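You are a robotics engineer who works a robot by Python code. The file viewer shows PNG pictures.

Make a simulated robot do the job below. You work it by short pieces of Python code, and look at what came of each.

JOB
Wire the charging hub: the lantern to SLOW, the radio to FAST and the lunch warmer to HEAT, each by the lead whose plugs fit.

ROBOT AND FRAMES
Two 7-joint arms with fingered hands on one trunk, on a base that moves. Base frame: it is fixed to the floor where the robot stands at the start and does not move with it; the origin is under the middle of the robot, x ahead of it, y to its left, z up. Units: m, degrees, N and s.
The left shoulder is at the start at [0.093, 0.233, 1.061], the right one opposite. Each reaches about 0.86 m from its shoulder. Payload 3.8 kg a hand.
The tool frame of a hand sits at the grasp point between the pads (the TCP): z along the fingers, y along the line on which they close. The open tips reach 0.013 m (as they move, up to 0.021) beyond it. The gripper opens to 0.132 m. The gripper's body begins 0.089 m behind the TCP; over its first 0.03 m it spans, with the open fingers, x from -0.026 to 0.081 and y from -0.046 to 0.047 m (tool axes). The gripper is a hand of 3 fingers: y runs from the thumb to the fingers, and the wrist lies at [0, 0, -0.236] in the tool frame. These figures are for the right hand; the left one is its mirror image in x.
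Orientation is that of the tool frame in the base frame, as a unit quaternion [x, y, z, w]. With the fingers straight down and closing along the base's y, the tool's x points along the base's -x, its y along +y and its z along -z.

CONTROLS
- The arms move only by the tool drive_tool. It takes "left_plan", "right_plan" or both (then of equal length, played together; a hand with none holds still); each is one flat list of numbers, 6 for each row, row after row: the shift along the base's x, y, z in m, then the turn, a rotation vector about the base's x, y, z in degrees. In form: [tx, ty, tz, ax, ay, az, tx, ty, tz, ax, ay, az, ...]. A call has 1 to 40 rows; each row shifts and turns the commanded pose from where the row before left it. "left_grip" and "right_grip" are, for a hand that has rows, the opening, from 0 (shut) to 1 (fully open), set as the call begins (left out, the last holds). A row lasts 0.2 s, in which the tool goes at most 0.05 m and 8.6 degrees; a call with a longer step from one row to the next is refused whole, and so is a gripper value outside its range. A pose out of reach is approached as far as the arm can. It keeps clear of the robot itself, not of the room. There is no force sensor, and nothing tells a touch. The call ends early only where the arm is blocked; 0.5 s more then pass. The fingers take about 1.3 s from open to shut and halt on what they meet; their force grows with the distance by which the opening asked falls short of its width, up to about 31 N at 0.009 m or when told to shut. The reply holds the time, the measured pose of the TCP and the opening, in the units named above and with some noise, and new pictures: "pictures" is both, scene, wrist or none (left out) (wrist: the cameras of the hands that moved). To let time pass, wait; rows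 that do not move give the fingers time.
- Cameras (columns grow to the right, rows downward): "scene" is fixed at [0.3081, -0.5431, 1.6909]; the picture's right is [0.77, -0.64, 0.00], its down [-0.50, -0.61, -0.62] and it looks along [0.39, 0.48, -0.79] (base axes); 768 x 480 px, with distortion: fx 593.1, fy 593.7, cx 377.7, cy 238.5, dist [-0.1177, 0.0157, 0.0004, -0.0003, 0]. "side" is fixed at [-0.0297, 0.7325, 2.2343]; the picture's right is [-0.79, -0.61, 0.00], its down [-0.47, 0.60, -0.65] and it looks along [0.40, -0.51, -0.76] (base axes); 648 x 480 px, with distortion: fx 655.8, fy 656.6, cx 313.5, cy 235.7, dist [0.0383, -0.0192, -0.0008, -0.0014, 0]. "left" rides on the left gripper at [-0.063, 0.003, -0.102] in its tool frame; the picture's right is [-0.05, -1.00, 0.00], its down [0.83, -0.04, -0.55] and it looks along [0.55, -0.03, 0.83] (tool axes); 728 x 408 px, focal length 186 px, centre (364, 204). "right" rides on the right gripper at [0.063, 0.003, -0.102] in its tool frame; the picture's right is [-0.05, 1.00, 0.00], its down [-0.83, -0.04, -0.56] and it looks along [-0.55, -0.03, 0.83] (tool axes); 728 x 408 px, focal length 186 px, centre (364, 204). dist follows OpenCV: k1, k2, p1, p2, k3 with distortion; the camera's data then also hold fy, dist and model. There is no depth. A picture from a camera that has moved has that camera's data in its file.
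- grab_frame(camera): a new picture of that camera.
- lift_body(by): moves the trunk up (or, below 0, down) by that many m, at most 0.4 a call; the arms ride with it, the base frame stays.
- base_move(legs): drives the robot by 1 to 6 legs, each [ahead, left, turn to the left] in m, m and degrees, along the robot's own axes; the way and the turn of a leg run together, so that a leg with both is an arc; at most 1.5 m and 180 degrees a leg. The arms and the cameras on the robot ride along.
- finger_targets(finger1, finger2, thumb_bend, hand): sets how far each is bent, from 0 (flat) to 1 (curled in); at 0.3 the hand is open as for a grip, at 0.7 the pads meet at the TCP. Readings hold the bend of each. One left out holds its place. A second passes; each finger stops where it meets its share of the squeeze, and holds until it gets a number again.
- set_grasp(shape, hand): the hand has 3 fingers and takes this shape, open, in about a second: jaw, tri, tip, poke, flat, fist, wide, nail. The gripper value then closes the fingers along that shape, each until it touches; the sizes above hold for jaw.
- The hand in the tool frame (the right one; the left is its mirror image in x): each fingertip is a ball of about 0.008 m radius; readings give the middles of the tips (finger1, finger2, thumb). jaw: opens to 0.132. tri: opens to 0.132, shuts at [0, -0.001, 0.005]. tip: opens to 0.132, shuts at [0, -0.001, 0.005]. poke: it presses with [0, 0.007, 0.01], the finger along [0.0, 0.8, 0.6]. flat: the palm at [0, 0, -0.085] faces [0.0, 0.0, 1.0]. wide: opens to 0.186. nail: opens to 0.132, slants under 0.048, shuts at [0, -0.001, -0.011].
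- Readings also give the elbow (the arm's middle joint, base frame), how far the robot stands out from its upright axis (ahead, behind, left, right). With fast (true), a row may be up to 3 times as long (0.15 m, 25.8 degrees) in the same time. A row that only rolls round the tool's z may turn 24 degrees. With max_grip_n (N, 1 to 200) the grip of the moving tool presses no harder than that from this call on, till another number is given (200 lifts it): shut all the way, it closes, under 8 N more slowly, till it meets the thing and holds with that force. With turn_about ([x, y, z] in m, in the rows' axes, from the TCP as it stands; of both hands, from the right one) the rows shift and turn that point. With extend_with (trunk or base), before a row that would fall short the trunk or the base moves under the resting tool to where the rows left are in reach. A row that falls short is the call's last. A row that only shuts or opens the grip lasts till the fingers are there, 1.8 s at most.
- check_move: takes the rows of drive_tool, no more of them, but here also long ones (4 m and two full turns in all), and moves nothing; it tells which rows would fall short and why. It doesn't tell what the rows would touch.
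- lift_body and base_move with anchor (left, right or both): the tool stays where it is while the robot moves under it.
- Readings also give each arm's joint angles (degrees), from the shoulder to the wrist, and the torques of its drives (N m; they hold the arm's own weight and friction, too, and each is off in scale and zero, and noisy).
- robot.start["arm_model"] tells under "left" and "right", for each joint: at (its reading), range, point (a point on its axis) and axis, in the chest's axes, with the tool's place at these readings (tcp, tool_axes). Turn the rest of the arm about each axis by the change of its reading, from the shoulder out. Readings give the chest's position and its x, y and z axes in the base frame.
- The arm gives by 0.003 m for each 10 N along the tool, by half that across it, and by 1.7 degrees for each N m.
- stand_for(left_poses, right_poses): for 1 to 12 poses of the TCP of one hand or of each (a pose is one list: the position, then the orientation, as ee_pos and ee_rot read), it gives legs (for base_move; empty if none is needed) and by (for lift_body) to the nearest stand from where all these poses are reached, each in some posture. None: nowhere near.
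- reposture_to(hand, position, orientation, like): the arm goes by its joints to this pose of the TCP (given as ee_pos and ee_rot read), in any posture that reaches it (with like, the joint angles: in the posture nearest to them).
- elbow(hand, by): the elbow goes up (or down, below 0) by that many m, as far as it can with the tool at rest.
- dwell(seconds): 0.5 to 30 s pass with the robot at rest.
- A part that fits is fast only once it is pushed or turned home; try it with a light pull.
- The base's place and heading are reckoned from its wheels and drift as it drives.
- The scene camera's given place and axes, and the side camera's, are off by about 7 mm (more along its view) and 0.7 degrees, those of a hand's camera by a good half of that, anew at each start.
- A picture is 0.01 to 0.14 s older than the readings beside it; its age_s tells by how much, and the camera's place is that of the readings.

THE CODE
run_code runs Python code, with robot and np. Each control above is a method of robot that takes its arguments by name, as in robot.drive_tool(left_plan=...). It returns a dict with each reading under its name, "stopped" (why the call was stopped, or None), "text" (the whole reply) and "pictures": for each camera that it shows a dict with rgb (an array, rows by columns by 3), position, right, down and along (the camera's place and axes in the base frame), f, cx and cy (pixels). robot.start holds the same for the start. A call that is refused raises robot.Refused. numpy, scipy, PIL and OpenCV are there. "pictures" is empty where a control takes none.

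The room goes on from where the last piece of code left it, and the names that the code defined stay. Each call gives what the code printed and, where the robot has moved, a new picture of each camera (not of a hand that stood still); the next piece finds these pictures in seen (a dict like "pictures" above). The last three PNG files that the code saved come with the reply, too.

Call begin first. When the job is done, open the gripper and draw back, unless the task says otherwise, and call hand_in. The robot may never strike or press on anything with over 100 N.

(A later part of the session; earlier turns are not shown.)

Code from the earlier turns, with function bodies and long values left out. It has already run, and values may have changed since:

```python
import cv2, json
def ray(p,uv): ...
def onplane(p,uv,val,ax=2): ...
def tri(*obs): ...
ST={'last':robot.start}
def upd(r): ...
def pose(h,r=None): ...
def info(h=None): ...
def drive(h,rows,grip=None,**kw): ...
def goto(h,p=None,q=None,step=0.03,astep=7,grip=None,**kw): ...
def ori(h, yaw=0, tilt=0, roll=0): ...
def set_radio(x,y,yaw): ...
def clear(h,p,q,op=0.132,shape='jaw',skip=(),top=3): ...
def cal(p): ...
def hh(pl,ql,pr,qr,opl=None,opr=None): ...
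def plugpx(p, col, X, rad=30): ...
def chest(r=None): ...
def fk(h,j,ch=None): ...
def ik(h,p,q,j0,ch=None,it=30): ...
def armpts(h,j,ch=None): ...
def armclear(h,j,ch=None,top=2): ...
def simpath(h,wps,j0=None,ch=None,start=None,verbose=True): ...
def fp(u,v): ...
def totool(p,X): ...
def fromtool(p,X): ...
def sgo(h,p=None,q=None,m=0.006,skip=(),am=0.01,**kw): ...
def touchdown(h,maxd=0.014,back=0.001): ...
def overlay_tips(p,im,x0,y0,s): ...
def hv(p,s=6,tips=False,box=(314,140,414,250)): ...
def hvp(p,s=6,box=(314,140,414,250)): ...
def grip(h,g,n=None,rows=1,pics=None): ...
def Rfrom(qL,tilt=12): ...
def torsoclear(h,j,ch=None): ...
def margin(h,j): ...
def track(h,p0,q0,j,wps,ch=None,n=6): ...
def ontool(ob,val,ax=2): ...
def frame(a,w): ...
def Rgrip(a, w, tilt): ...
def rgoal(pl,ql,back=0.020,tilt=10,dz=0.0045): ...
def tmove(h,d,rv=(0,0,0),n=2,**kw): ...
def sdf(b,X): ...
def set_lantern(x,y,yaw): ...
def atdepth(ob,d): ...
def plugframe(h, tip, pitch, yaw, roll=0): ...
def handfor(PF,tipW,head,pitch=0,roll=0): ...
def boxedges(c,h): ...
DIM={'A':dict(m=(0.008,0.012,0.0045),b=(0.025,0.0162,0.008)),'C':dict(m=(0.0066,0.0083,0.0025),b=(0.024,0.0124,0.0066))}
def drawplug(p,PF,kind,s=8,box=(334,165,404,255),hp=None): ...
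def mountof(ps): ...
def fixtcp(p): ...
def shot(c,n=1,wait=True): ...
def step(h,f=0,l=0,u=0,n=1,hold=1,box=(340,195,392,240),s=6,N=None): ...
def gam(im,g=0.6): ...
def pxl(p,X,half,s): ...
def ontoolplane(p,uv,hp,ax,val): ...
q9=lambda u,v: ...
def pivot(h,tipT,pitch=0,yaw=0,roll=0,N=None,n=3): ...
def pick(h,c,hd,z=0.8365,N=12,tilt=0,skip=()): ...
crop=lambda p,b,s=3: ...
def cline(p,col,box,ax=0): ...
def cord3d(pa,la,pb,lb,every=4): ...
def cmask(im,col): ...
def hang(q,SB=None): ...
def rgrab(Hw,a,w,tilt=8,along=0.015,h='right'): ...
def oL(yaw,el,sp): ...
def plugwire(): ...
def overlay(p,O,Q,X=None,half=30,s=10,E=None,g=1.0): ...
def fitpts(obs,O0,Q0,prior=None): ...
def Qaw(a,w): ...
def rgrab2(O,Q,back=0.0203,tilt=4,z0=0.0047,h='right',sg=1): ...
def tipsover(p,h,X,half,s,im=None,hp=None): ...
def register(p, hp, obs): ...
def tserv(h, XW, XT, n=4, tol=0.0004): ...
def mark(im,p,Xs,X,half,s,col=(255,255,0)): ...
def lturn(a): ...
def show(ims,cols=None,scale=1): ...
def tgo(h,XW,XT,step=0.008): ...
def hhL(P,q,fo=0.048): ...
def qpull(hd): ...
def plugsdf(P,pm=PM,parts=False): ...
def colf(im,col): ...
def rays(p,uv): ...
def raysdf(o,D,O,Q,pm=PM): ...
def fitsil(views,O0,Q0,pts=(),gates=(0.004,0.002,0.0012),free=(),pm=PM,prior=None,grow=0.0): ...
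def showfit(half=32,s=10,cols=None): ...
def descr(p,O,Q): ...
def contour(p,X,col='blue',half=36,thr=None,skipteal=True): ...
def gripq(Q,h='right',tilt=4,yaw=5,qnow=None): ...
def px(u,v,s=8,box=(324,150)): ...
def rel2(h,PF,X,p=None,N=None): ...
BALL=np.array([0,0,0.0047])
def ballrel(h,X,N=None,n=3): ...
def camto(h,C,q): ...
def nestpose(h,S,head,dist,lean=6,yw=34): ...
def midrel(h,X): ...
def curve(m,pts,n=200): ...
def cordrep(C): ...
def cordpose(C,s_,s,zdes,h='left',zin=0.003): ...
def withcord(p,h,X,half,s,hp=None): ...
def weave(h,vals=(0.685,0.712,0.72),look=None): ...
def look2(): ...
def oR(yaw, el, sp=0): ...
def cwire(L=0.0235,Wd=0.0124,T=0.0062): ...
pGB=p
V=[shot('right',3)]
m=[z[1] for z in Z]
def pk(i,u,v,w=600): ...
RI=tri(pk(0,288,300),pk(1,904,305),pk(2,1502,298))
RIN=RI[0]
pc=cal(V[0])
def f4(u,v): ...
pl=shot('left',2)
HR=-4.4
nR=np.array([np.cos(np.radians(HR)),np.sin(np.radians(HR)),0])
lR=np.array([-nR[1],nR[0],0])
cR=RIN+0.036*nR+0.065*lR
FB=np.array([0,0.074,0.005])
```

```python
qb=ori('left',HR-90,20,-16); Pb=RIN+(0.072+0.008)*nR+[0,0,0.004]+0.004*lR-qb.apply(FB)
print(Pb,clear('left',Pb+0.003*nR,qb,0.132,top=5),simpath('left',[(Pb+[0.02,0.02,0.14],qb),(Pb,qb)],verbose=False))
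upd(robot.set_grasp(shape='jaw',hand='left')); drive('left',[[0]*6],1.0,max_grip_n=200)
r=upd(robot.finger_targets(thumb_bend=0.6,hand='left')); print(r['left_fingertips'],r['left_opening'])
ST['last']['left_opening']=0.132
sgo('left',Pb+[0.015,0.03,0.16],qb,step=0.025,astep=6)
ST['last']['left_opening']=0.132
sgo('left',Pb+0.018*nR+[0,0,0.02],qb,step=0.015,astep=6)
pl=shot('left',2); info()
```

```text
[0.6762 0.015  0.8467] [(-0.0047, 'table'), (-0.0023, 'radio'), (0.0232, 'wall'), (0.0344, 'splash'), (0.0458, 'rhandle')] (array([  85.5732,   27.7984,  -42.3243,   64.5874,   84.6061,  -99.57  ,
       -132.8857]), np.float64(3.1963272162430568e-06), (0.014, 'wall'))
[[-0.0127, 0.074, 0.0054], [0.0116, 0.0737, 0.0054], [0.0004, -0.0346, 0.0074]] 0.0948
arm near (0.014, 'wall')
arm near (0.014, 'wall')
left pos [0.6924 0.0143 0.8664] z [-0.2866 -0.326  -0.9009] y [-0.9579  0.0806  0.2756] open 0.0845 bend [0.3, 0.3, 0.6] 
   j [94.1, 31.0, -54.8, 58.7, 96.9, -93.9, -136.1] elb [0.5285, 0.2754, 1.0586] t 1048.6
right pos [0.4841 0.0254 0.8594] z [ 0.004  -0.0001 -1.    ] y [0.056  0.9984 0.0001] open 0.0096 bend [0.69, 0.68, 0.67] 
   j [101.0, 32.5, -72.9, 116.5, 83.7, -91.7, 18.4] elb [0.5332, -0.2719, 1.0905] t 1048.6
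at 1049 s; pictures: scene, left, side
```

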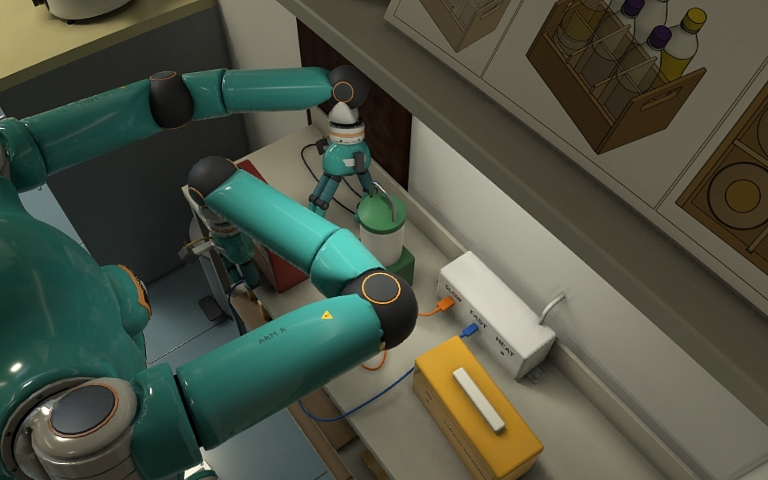

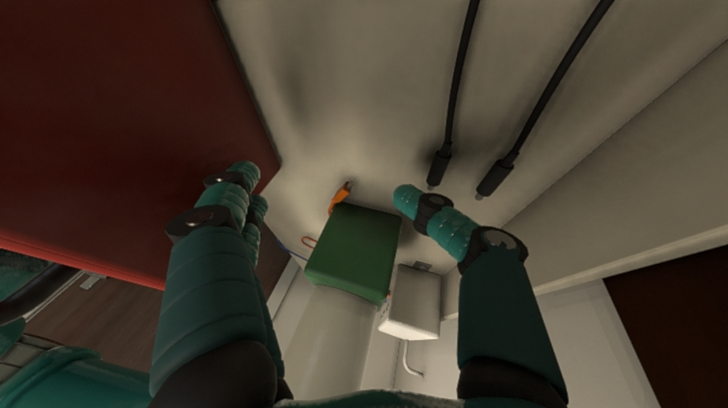

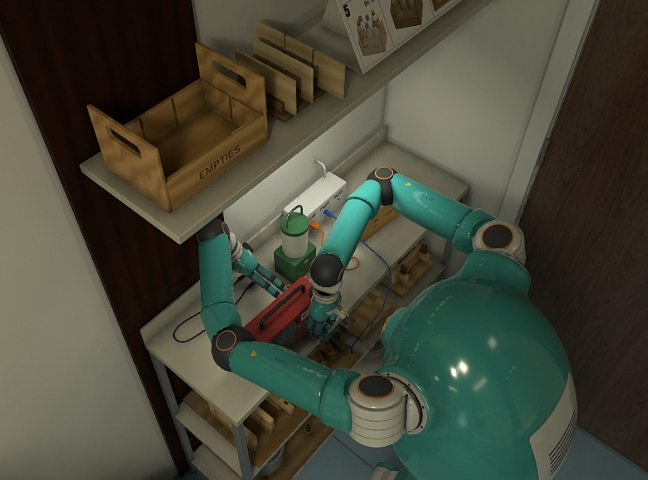

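```python
r=upd(robot.finger_targets(thumb_bend=0.72,hand='left')); print(r['left_fingertips'])
goto('left',Pb+0.009*nR+[0,0,0.004],qb,step=0.006)
ref=shot('right',3)
def shiftpx(a,b,box):
    A=cv2.cvtColor(a['rgb'][box[1]:box[3],box[0]:box[2]],cv2.COLOR_RGB2GRAY).astype(np.float32); B=cv2.cvtColor(b['rgb'][box[1]:box[3],box[0]:box[2]],cv2.COLOR_RGB2GRAY).astype(np.float32)
    w=np.eye(2,3,dtype=np.float32); cv2.findTransformECC(A,B,w,cv2.MOTION_TRANSLATION,(3,50,1e-4),None,3); return w[:,2].round(2)
p0=pose('left')[0]; cmd=0
for k in range(7):
    r=drive('left',[list(-0.002*nR)+[0,0,0],[0]*6,[0]*6]); cmd+=2
    s=shiftpx(ref,shot('right',1,wait=False),(305,295,430,368)); mv=-(pose('left')[0]-p0)@nR*1000
    print(cmd,round(mv,1),s,r['left_joint torques'][:6],r['left_fingertips'][:2])
    if abs(s[1])>0.5 or cmd-mv>3: break
show([gam(hv(shot('left',2),4,box=(150,110,350,300)),0.6)])
```

```text
[[-0.0127, 0.074, 0.0054], [0.0116, 0.0737, 0.0054], [-0.0004, -0.0059, 0.0012]]
2 0.8 [0.05 0.03] [17.79, 4.6, 7.12, 0.51, 0.62, -0.02] [[-0.0127, 0.074, 0.0054], [0.0116, 0.0737, 0.0054]]
4 3.9 [-0.06  0.02] [17.62, 4.65, 7.2, 0.24, 0.65, 0.01] [[-0.0127, 0.074, 0.0054], [0.0116, 0.0737, 0.0054]]
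6 5.6 [-0.04  0.02] [17.46, 4.43, 7.3, 0.86, 0.66, -0.03] [[-0.0127, 0.074, 0.0054], [0.0116, 0.0737, 0.0054]]
8 6.5 [0.01 0.02] [17.51, 4.09, 7.23, 0.35, 0.6, 0.0] [[-0.0127, 0.074, 0.0054], [0.0116, 0.0737, 0.0054]]
10 10.4 [0.02 0.01] [17.66, 4.19, 7.19, 0.43, 0.65, 0.01] [[-0.0127, 0.074, 0.0054], [0.0116, 0.0737, 0.0054]]
12 12.1 [-0.06  0.03] [16.98, 3.39, 6.7, 0.52, 0.86, -0.26] [[-0.0115, 0.074, 0.0059], [0.0116, 0.0737, 0.0054]]
14 12.0 [0.01 0.19] [16.35, 2.56, 6.11, 1.17, 1.09, -0.53] [[-0.0124, 0.0712, 0.0057], [0.0116, 0.0737, 0.0054]]
at 1056 s; pictures: scene, left, side, v088.png
```

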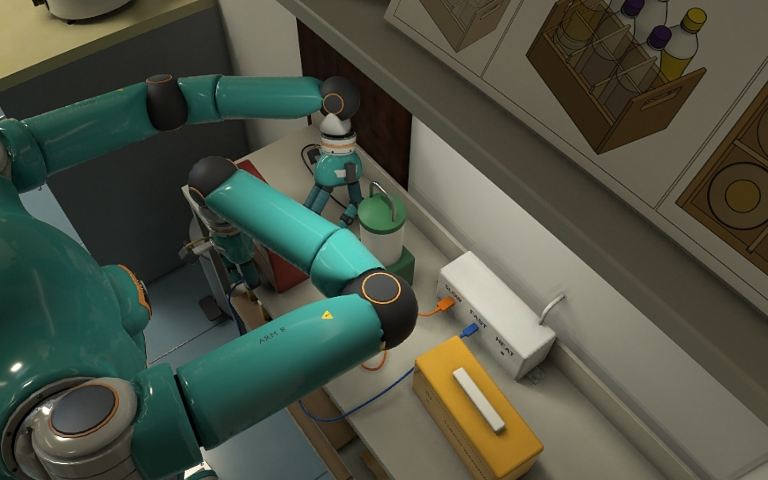

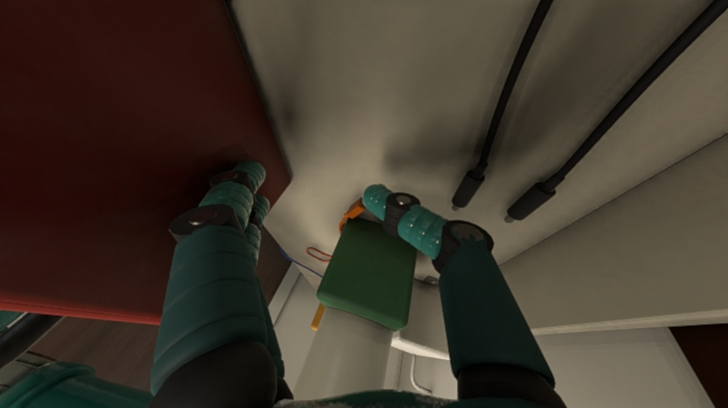

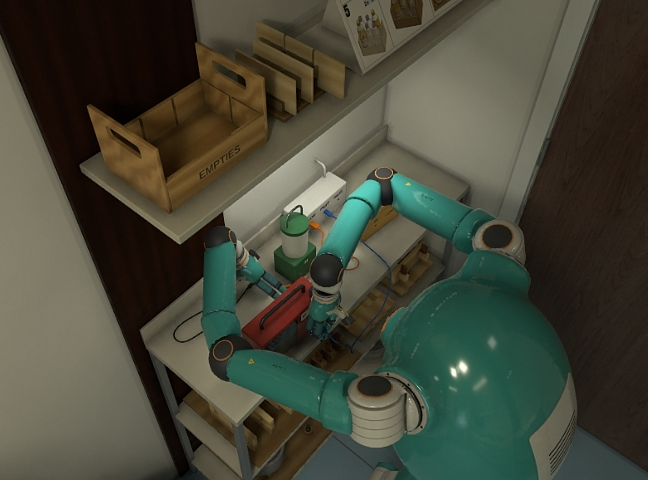

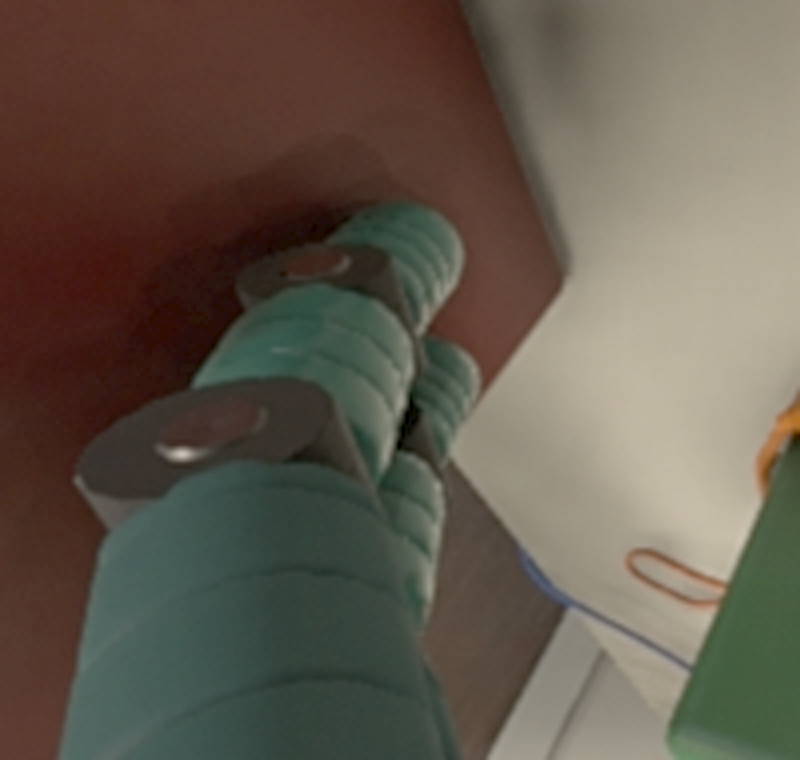

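```python
p=shot('right',4); pc=cal(p)
def px10(u,v,box=(340,165),s=10): return (box[0]+(u+.5)/s-.5,box[1]+(v+.5)/s-.5)
ims=[gam(hv(p,10,box=(340,165,392,235)),0.6)]
for z0,pit in ((0.0012,0),(0.0012,-3),(0.0012,-6)):
    b=ontool((pc,px10(253,287)),z0); f=ontool((pc,px10(248,572)),z0+0.0223*np.sin(np.radians(pit))); t=ontool((pc,px10(250,636)),z0+0.002+0.030*np.sin(np.radians(pit)))
    print(pit,b.round(4),f.round(4),t.round(4),'len',np.linalg.norm(f-b).round(4),(f-t)[0].round(4),'yaw',np.degrees(np.arctan2((t-b)[1],-(t-b)[0])).round(1))
pcA=cal(pGB)
for z0,pit in ((0.0003,4.5),):
    b=ontool((pcA,px10(252,303)),z0); f=ontool((pcA,px10(240,561)),z0+0.0223*np.sin(np.radians(pit))); t=ontool((pcA,px10(237,613)),z0+0.002+0.030*np.sin(np.radians(pit)))
    print('GB',pit,b.round(4),f.round(4),t.round(4),'len',np.linalg.norm(f-b).round(4),(f-t)[0].round(4),'yaw',np.degrees(np.arctan2((t-b)[1],-(t-b)[0])).round(1))
show(ims)
```

```text
0 [0.0049 0.0004 0.0012] [-0.018  -0.0009  0.0012] [-0.0256 -0.0011  0.0032] len 0.0229 0.0076 yaw -2.8
-3 [0.0049 0.0004 0.0012] [-0.0171 -0.0009  0.    ] [-0.0243 -0.0011  0.0016] len 0.022 0.0072 yaw -2.8
-6 [0.0049 0.0004 0.0012] [-0.0161 -0.0009 -0.0011] [-0.0229 -0.001   0.0001] len 0.0212 0.0068 yaw -2.9
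GB 4.5 [0.0042 0.0003 0.0003] [-0.0177 -0.0015  0.002 ] [-0.0247 -0.002   0.0047] len 0.0221 0.007 yaw -4.5
at 1057 s; pictures: scene, side, v089.png
```

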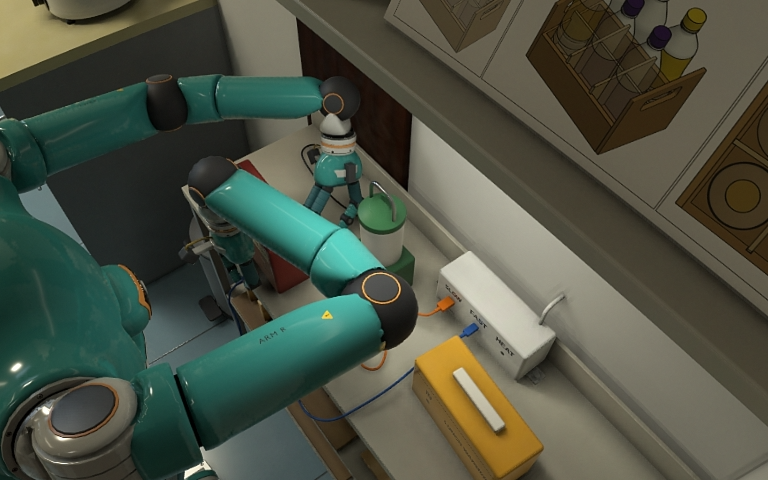

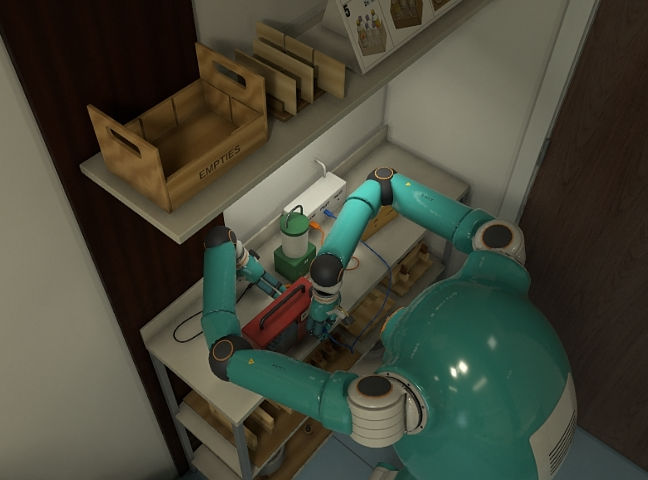

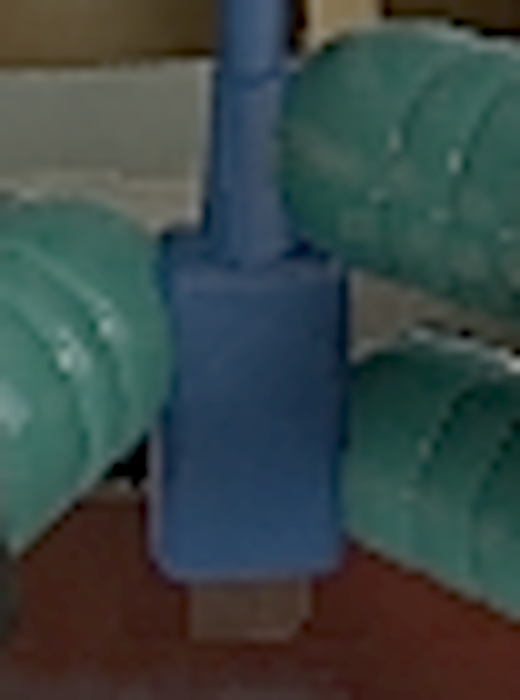

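```python
DIM['C']['b']=(0.0225,0.0126,0.0064); DIM['C']['m']=(0.007,0.0083,0.0025)
ims=[]
for rl in (0,-4,-8):
    F=plugframe('right',(-0.0241,-0.0012,0.0024),-4,-3,rl); ims.append(gam(drawplug(p,F,'C',s=12,box=(345,175,385,235)),0.6))
ims.append(gam(hv(p,12,box=(345,175,385,235)),0.6))
show(ims)
```

```text
at 1057 s; pictures: v090.png
```

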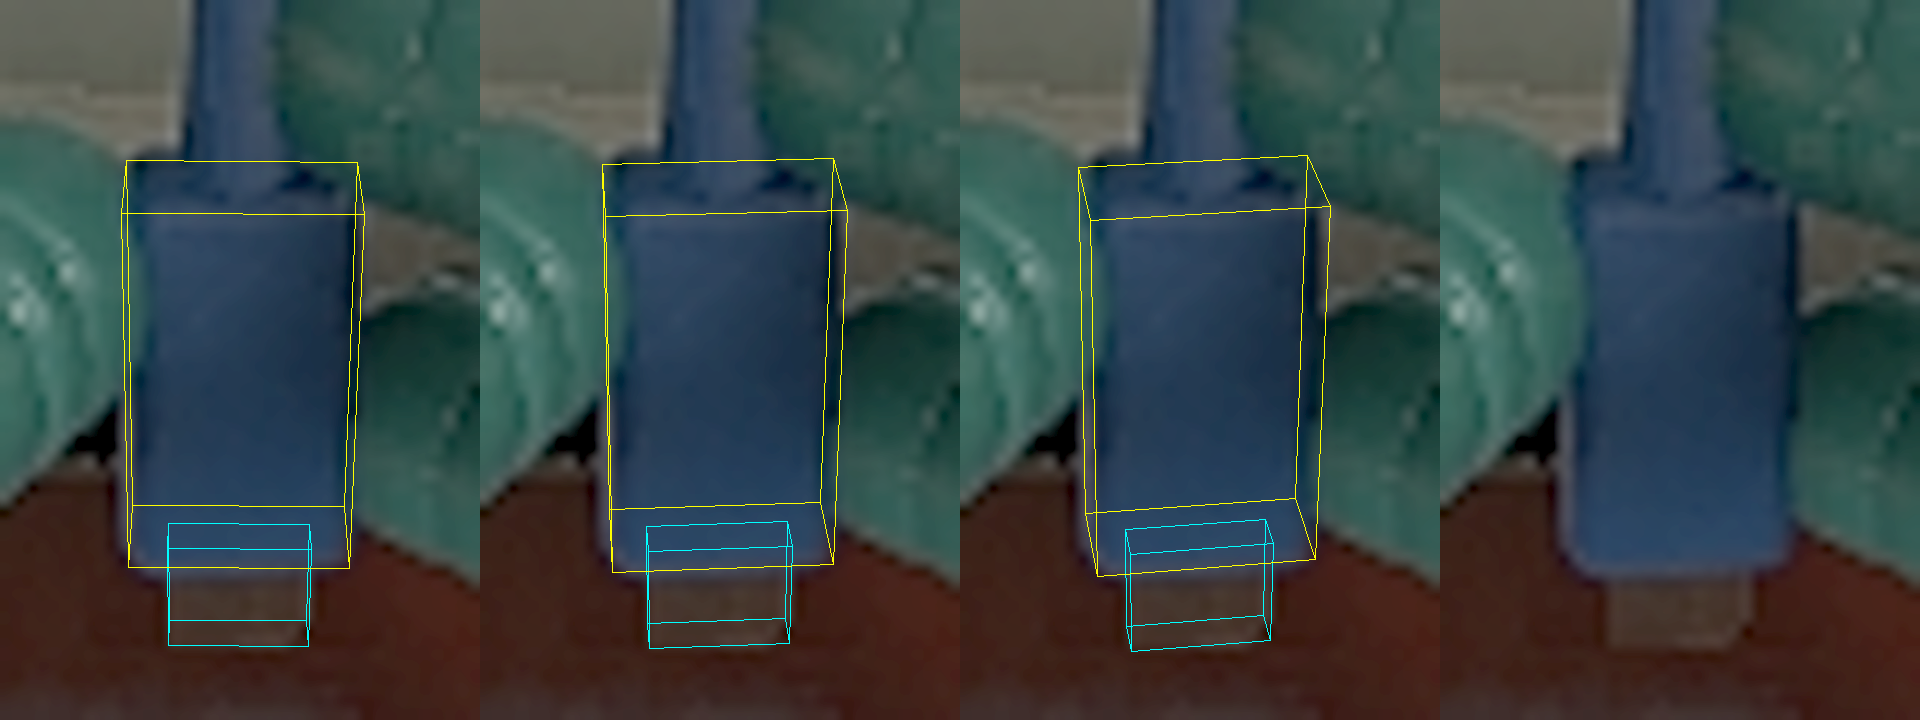

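```python
PF=plugframe('right',(-0.0241,-0.0012,0.0024),-4,-3,-2)
P,Q=handfor(PF,RIN,HR,-4); print(Q.apply([0,0,1]).round(3),clear('right',P,Q,0.009),clear('right',P+0.002*nR,Q,0.009))
P,Q=handfor(PF,RIN-0.012*nR,HR,-4); sgo('right',P,Q,step=0.005,m=0.002)
tserv('right',RIN-0.008*nR,PF['tip'],n=2,tol=0.0006)
CMD={'d':np.zeros(3),'p0':pose('right')[0]}; BX=(345,208,383,250)
ims=[step('right',0,box=BX,s=12,N=nR)]; print(rel2('right',PF,RIN,N=nR))
ims+=[step('right',3,box=BX,s=12,N=nR,hold=2)]; print(rel2('right',PF,RIN,N=nR))
show([gam(i,0.5) for i in ims])
```

```text
[ 0.002  0.031 -1.   ] [(0.0014, 'radio'), (0.0227, 'rhandle'), (0.0291, 'table')] [(-0.0006, 'radio'), (0.0207, 'rhandle'), (0.0291, 'table')]
at [-0.0249 -0.0018  0.0018]
cmd [0. 0. 0.] meas [0. 0. 0.] lag [0. 0. 0.] tq [11.43, 4.65, 4.72, 1.14, -0.07, -0.07] op 0.0096
[-8.9  0.5 -0.6]
cmd [3. 0. 0.] meas [ 3.  -0.7  1.5] lag [ 0.   0.7 -1.5] tq [12.0, 3.83, 4.93, 1.31, -0.15, -0.11] op 0.0096
[-5.3  0.1 -0.3]
at 1062 s; pictures: scene, right, side, v091.png
```

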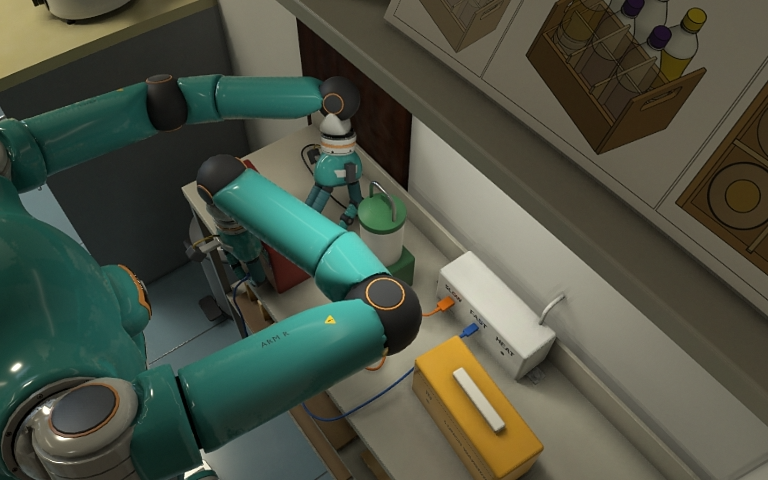

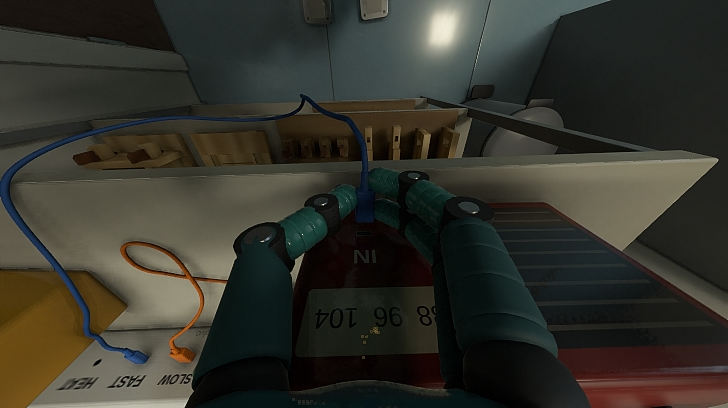

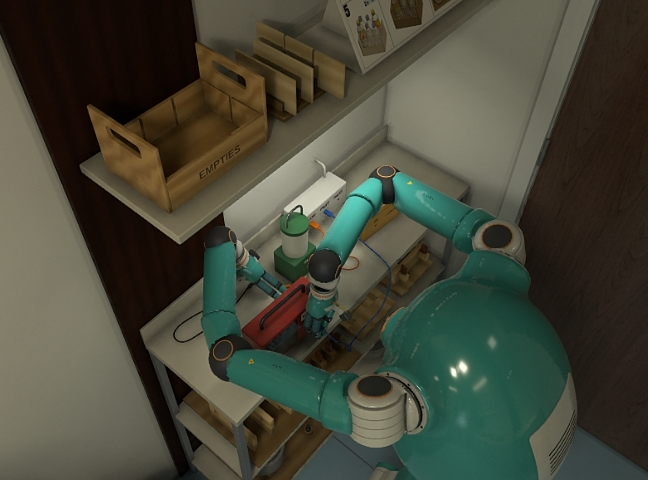

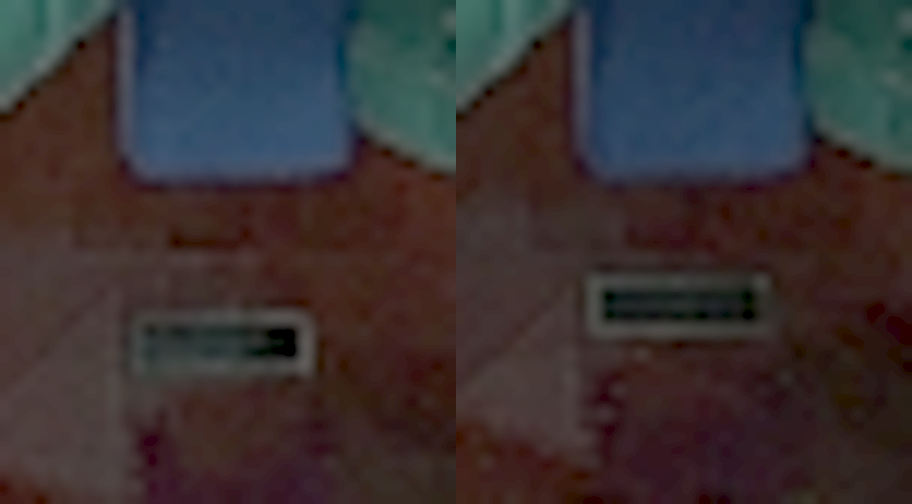

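```python
def step2(h,f=0,l=0,u=0,N=None,box=None,s=12,hold=2,n=1,k=3):
    step(h,f,l,u,n=n,hold=hold,N=N); p=shot(h,k,wait=False); ST['p']=p; return hv(p,s,box=box or BX)
ims=[]
for f,l,u in ((2,-0.8,0),(1.5,0,0),(1.2,0,0)):
    ims+=[step2('right',f,l,u,N=nR)]; print(rel2('right',PF,RIN,N=nR))
show([gam(i,0.45) for i in ims])
```

```text
cmd [ 5.  -0.8  0. ] meas [ 4.2 -1.8  0. ] lag [0.8 1.  0. ] tq [11.91, 4.38, 4.89, 1.19, -0.13, -0.08] op 0.0096
[-4.2  1.1 -2.5]
cmd [ 6.5 -0.8  0. ] meas [ 5.7 -1.3  1.4] lag [ 0.8  0.5 -1.4] tq [12.06, 4.31, 4.89, 1.06, -0.11, -0.07] op 0.0096
[-2.8 -0.5 -0. ]
cmd [ 7.7 -0.8  0. ] meas [ 6.1 -1.6  1.3] lag [ 1.6  0.8 -1.3] tq [12.22, 5.67, 4.78, 0.24, -0.59, -0.26] op 0.0096
[-2.6 -0.9 -0.2]
at 1064 s; pictures: scene, right, side, v092.png
```

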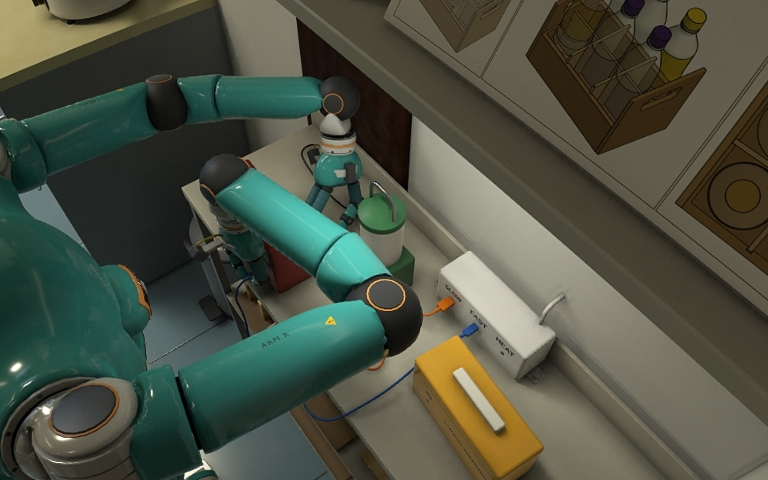

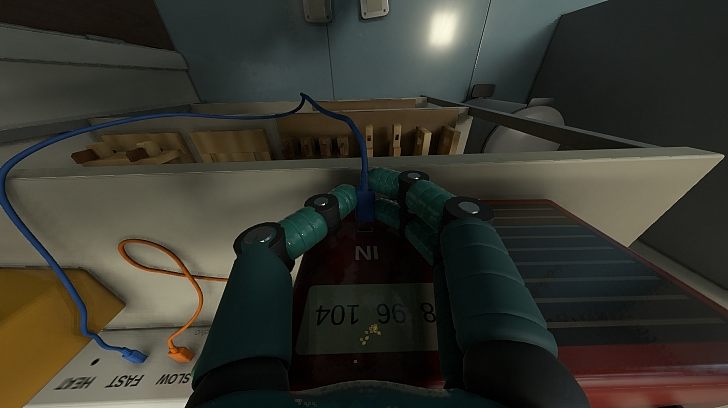

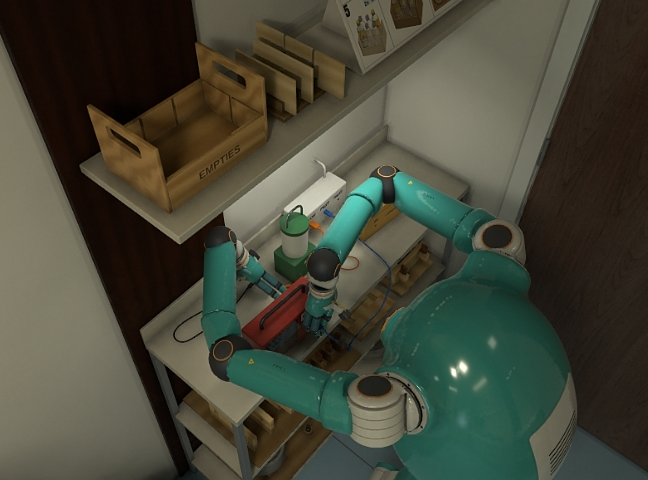

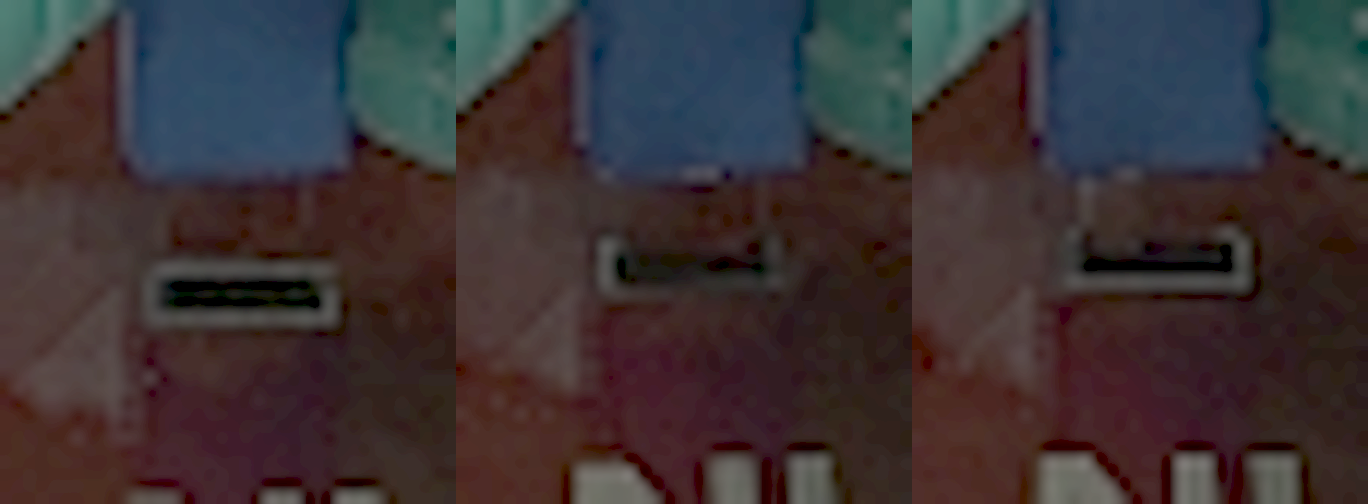

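```python
RIN=RIN-0.0023*nR+[0,0,0.0026]
ims=[]
for f,l,u in ((-3,0,0),(0,0,2.5),(1.3,0,0),(1.0,0,0)):
    ims+=[step2('right',f,l,u,N=nR)]; print(rel2('right',PF,RIN,N=nR))
show([gam(i,0.45) for i in ims])
```

```text
cmd [ 4.7 -0.8  0. ] meas [ 4.3 -1.   0.6] lag [ 0.4  0.2 -0.6] tq [11.52, 3.77, 4.81, 1.62, -0.11, -0.03] op 0.0096
[-1.6 -0.  -3.5]
cmd [ 4.7 -0.8  2.5] meas [ 5.6 -1.2  3. ] lag [-0.9  0.4 -0.5] tq [11.92, 4.54, 5.14, 1.25, -0.14, -0.07] op 0.0096
[-1.9 -0.8  0.5]
cmd [ 6.  -0.8  2.5] meas [ 5.9 -1.3  2.5] lag [ 0.1  0.5 -0. ] tq [12.16, 3.72, 5.31, 0.86, -0.39, 0.02] op 0.0096
[-1.   0.5  0.4]
cmd [ 7.  -0.8  2.5] meas [ 6.3 -0.9  2.6] lag [ 0.7  0.1 -0.1] tq [12.37, 5.15, 5.13, 0.29, -0.71, -0.12] op 0.0096
[-0.6  0.5 -2.1]
at 1067 s; pictures: scene, side, v093.png
```

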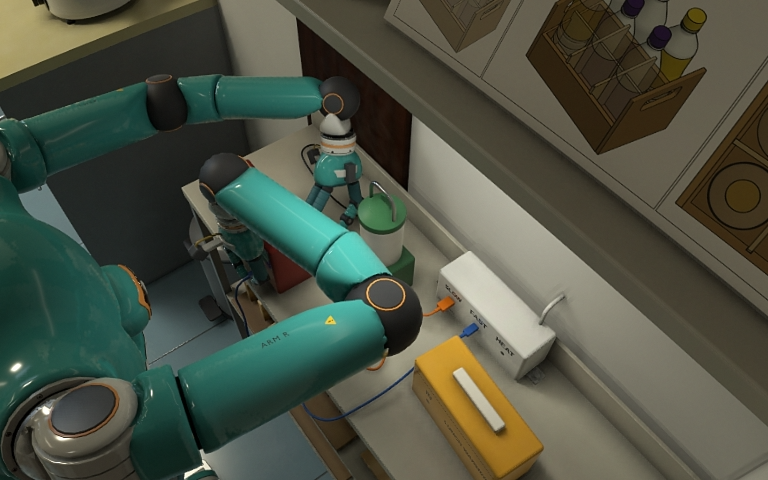

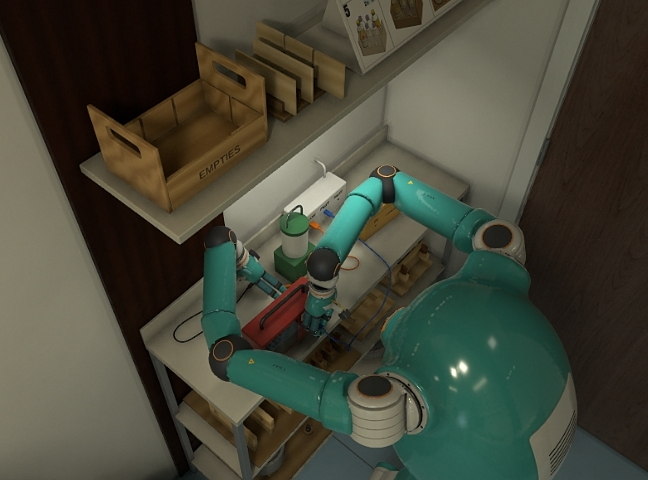

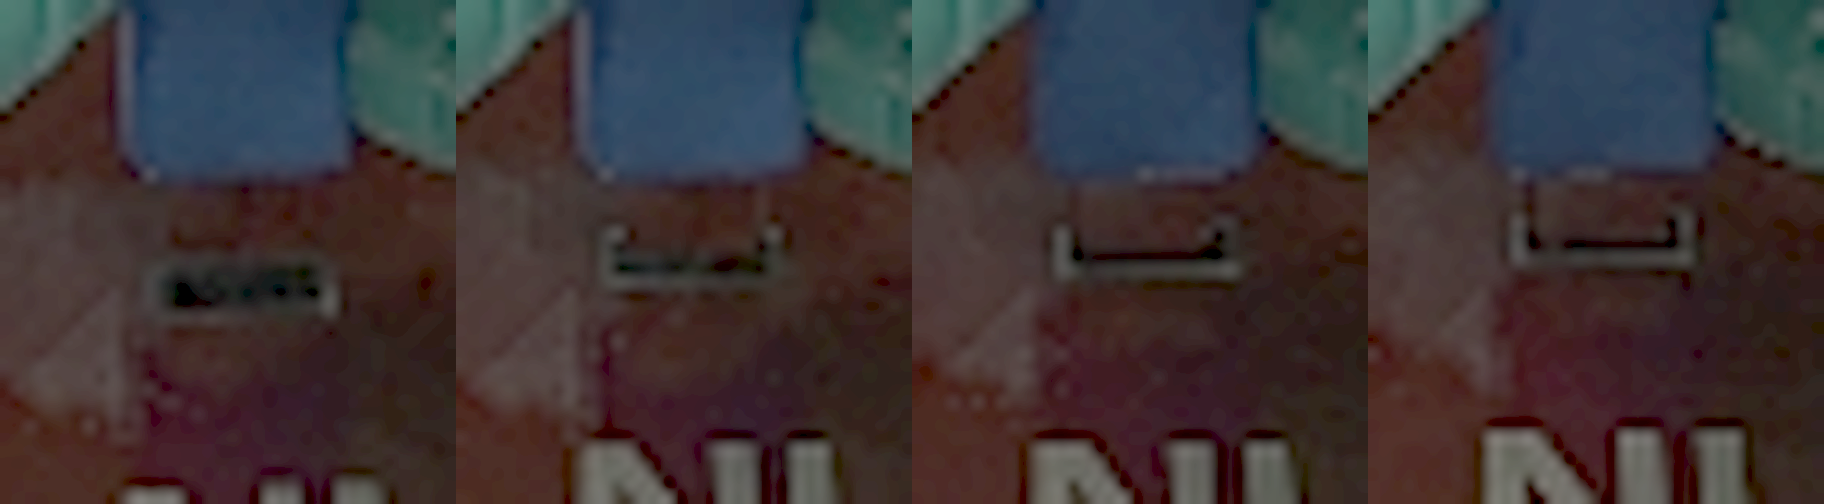

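```python
ims=[]
for f,l,u in ((0.8,0,0.5),(1.0,0,0),(1.0,0,0)):
    ims+=[step2('right',f,l,u,N=nR)]; print(rel2('right',PF,RIN,N=nR))
show([gam(i,0.45) for i in ims])
```

```text
cmd [ 7.8 -0.8  3. ] meas [ 7.  -1.4  3. ] lag [ 0.8  0.6 -0. ] tq [12.47, 5.83, 5.03, 0.0, -0.79, -0.25] op 0.0096
[ 0.2  0.5 -1.3]
cmd [ 8.8 -0.8  3. ] meas [ 7.9 -1.9  2.3] lag [0.9 1.1 0.7] tq [12.48, 6.43, 5.2, 0.04, -0.84, -0.29] op 0.0096
[ 1.5  0.5 -1.2]
cmd [ 9.8 -0.8  3. ] meas [ 7.9 -1.9  2.4] lag [1.9 1.1 0.6] tq [12.35, 5.76, 4.99, 0.11, -0.94, -0.35] op 0.0096
[ 1.5  0.4 -1.2]
at 1069 s; pictures: scene, side, v094.png
```

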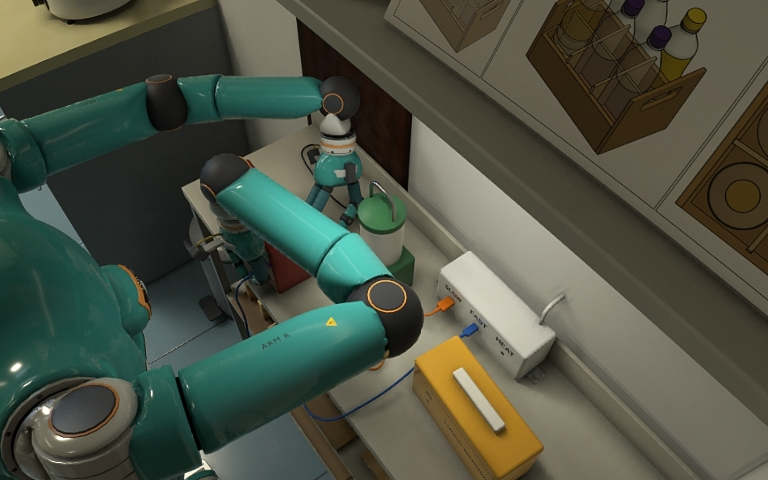

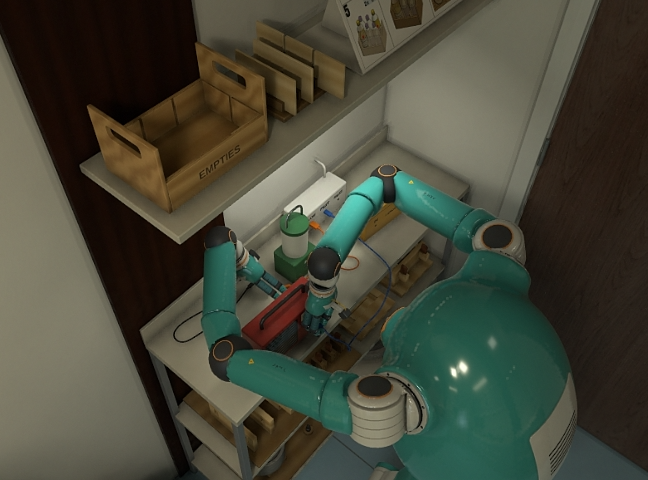

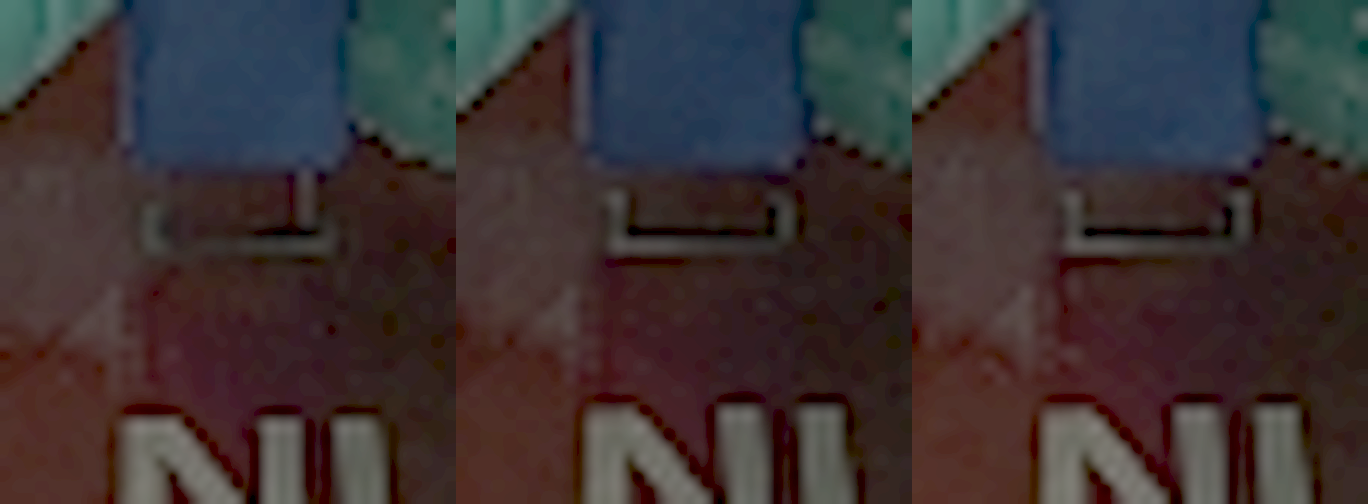

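```python
def lpush(mm,N):
    r=drive('left',[list(-mm/1000*N)+[0,0,0],[0]*6]); print('left',r['left_joint torques'][:6],r['left_fingertips'][:2])
ims=[]
ims+=[step2('right',1,0,0.9,N=nR)]; lpush(1.5,nR)
ims+=[step2('right',1.2,0,0,N=nR)]; print(rel2('right',PF,RIN,N=nR))
ims+=[step2('right',1.2,0,0,N=nR)]; print(rel2('right',PF,RIN,N=nR))
show([gam(i,0.45) for i in ims])
```

```text
cmd [10.8 -0.8  3.9] meas [ 8.2 -1.9  2.7] lag [2.6 1.1 1.2] tq [13.45, 7.02, 5.61, -0.41, -1.28, -0.39] op 0.0096
left [15.14, 2.28, 5.98, 1.37, 1.36, -0.84] [[-0.0124, 0.0704, 0.0068], [0.0125, 0.0719, 0.0052]]
cmd [12.  -0.8  3.9] meas [ 9.  -2.2  4.5] lag [ 3.   1.4 -0.6] tq [13.25, 7.79, 5.26, -1.49, -1.79, -0.49] op 0.0096
[2.1 0.2 1. ]
cmd [13.2 -0.8  3.9] meas [ 9.  -2.   4.7] lag [ 4.2  1.2 -0.8] tq [13.63, 8.53, 5.17, -1.9, -2.3, -0.57] op 0.0096
[ 4.3 -0.8  0.8]
at 1072 s; pictures: scene, side, v095.png
```

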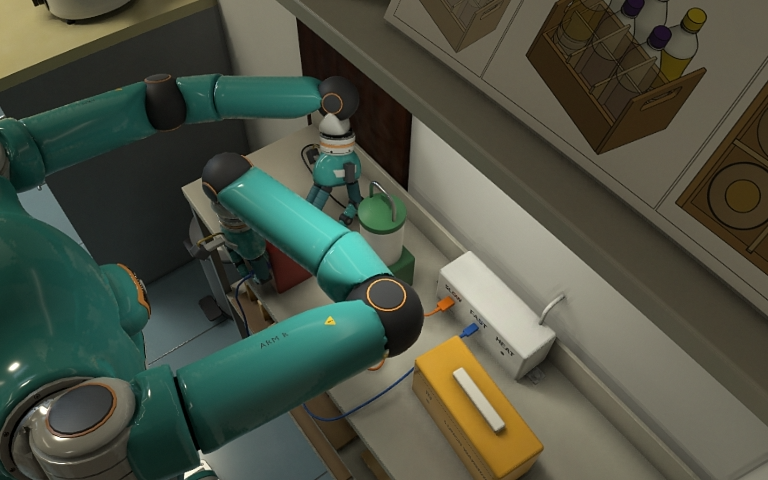

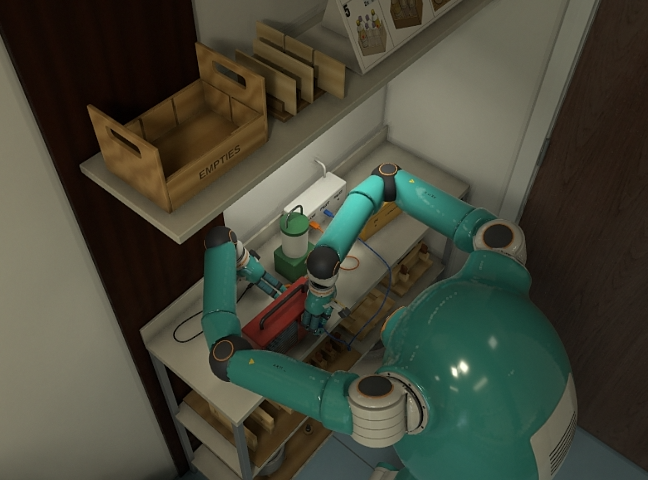

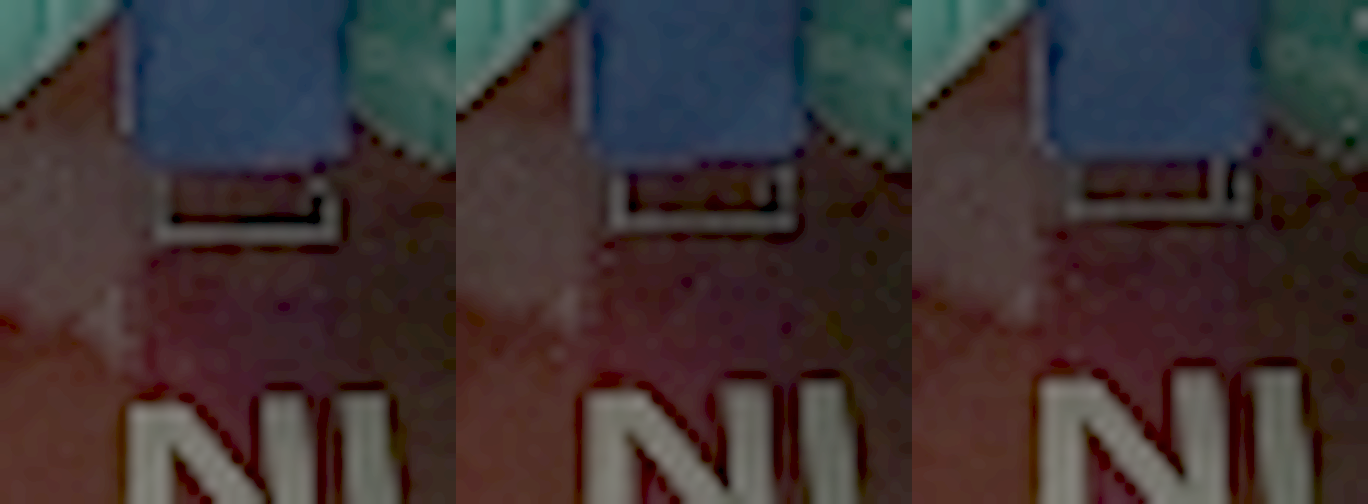

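```python
BX=(343,182,385,246)
ims=[step2('right',-1,0,0,N=nR,s=11)]
for k in range(3):
    pivot('right',BALL,pitch=3,N=nR); ims+=[step2('right',0,0,0,N=nR,s=11)]; print(rel2('right',PF,RIN,N=nR))
show([gam(i,0.45) for i in ims])
```

```text
cmd [12.2 -0.8  3.9] meas [ 9.  -2.   4.2] lag [ 3.2  1.2 -0.3] tq [12.87, 8.15, 5.42, -1.66, -2.02, -0.59] op 0.0096
cmd [12.2 -0.8  3.9] meas [ 8.2 -2.8  3.7] lag [4.  2.  0.2] tq [13.29, 7.81, 5.42, -0.91, -1.82, -0.6] op 0.0096
[ 2.2 -0.8 -0.2]
cmd [12.2 -0.8  3.9] meas [ 8.3 -2.8  4.1] lag [ 3.9  2.  -0.2] tq [13.21, 7.29, 5.35, -1.35, -1.96, -0.61] op 0.0096
[4.3 0.8 3.1]
cmd [12.2 -0.8  3.9] meas [ 8.5 -2.7  3.3] lag [3.7 1.9 0.6] tq [13.02, 6.7, 5.54, -0.81, -1.81, -0.6] op 0.0096
[ 3.2 -0.   3.2]
at 1078 s; pictures: scene, right, side, v096.png
```

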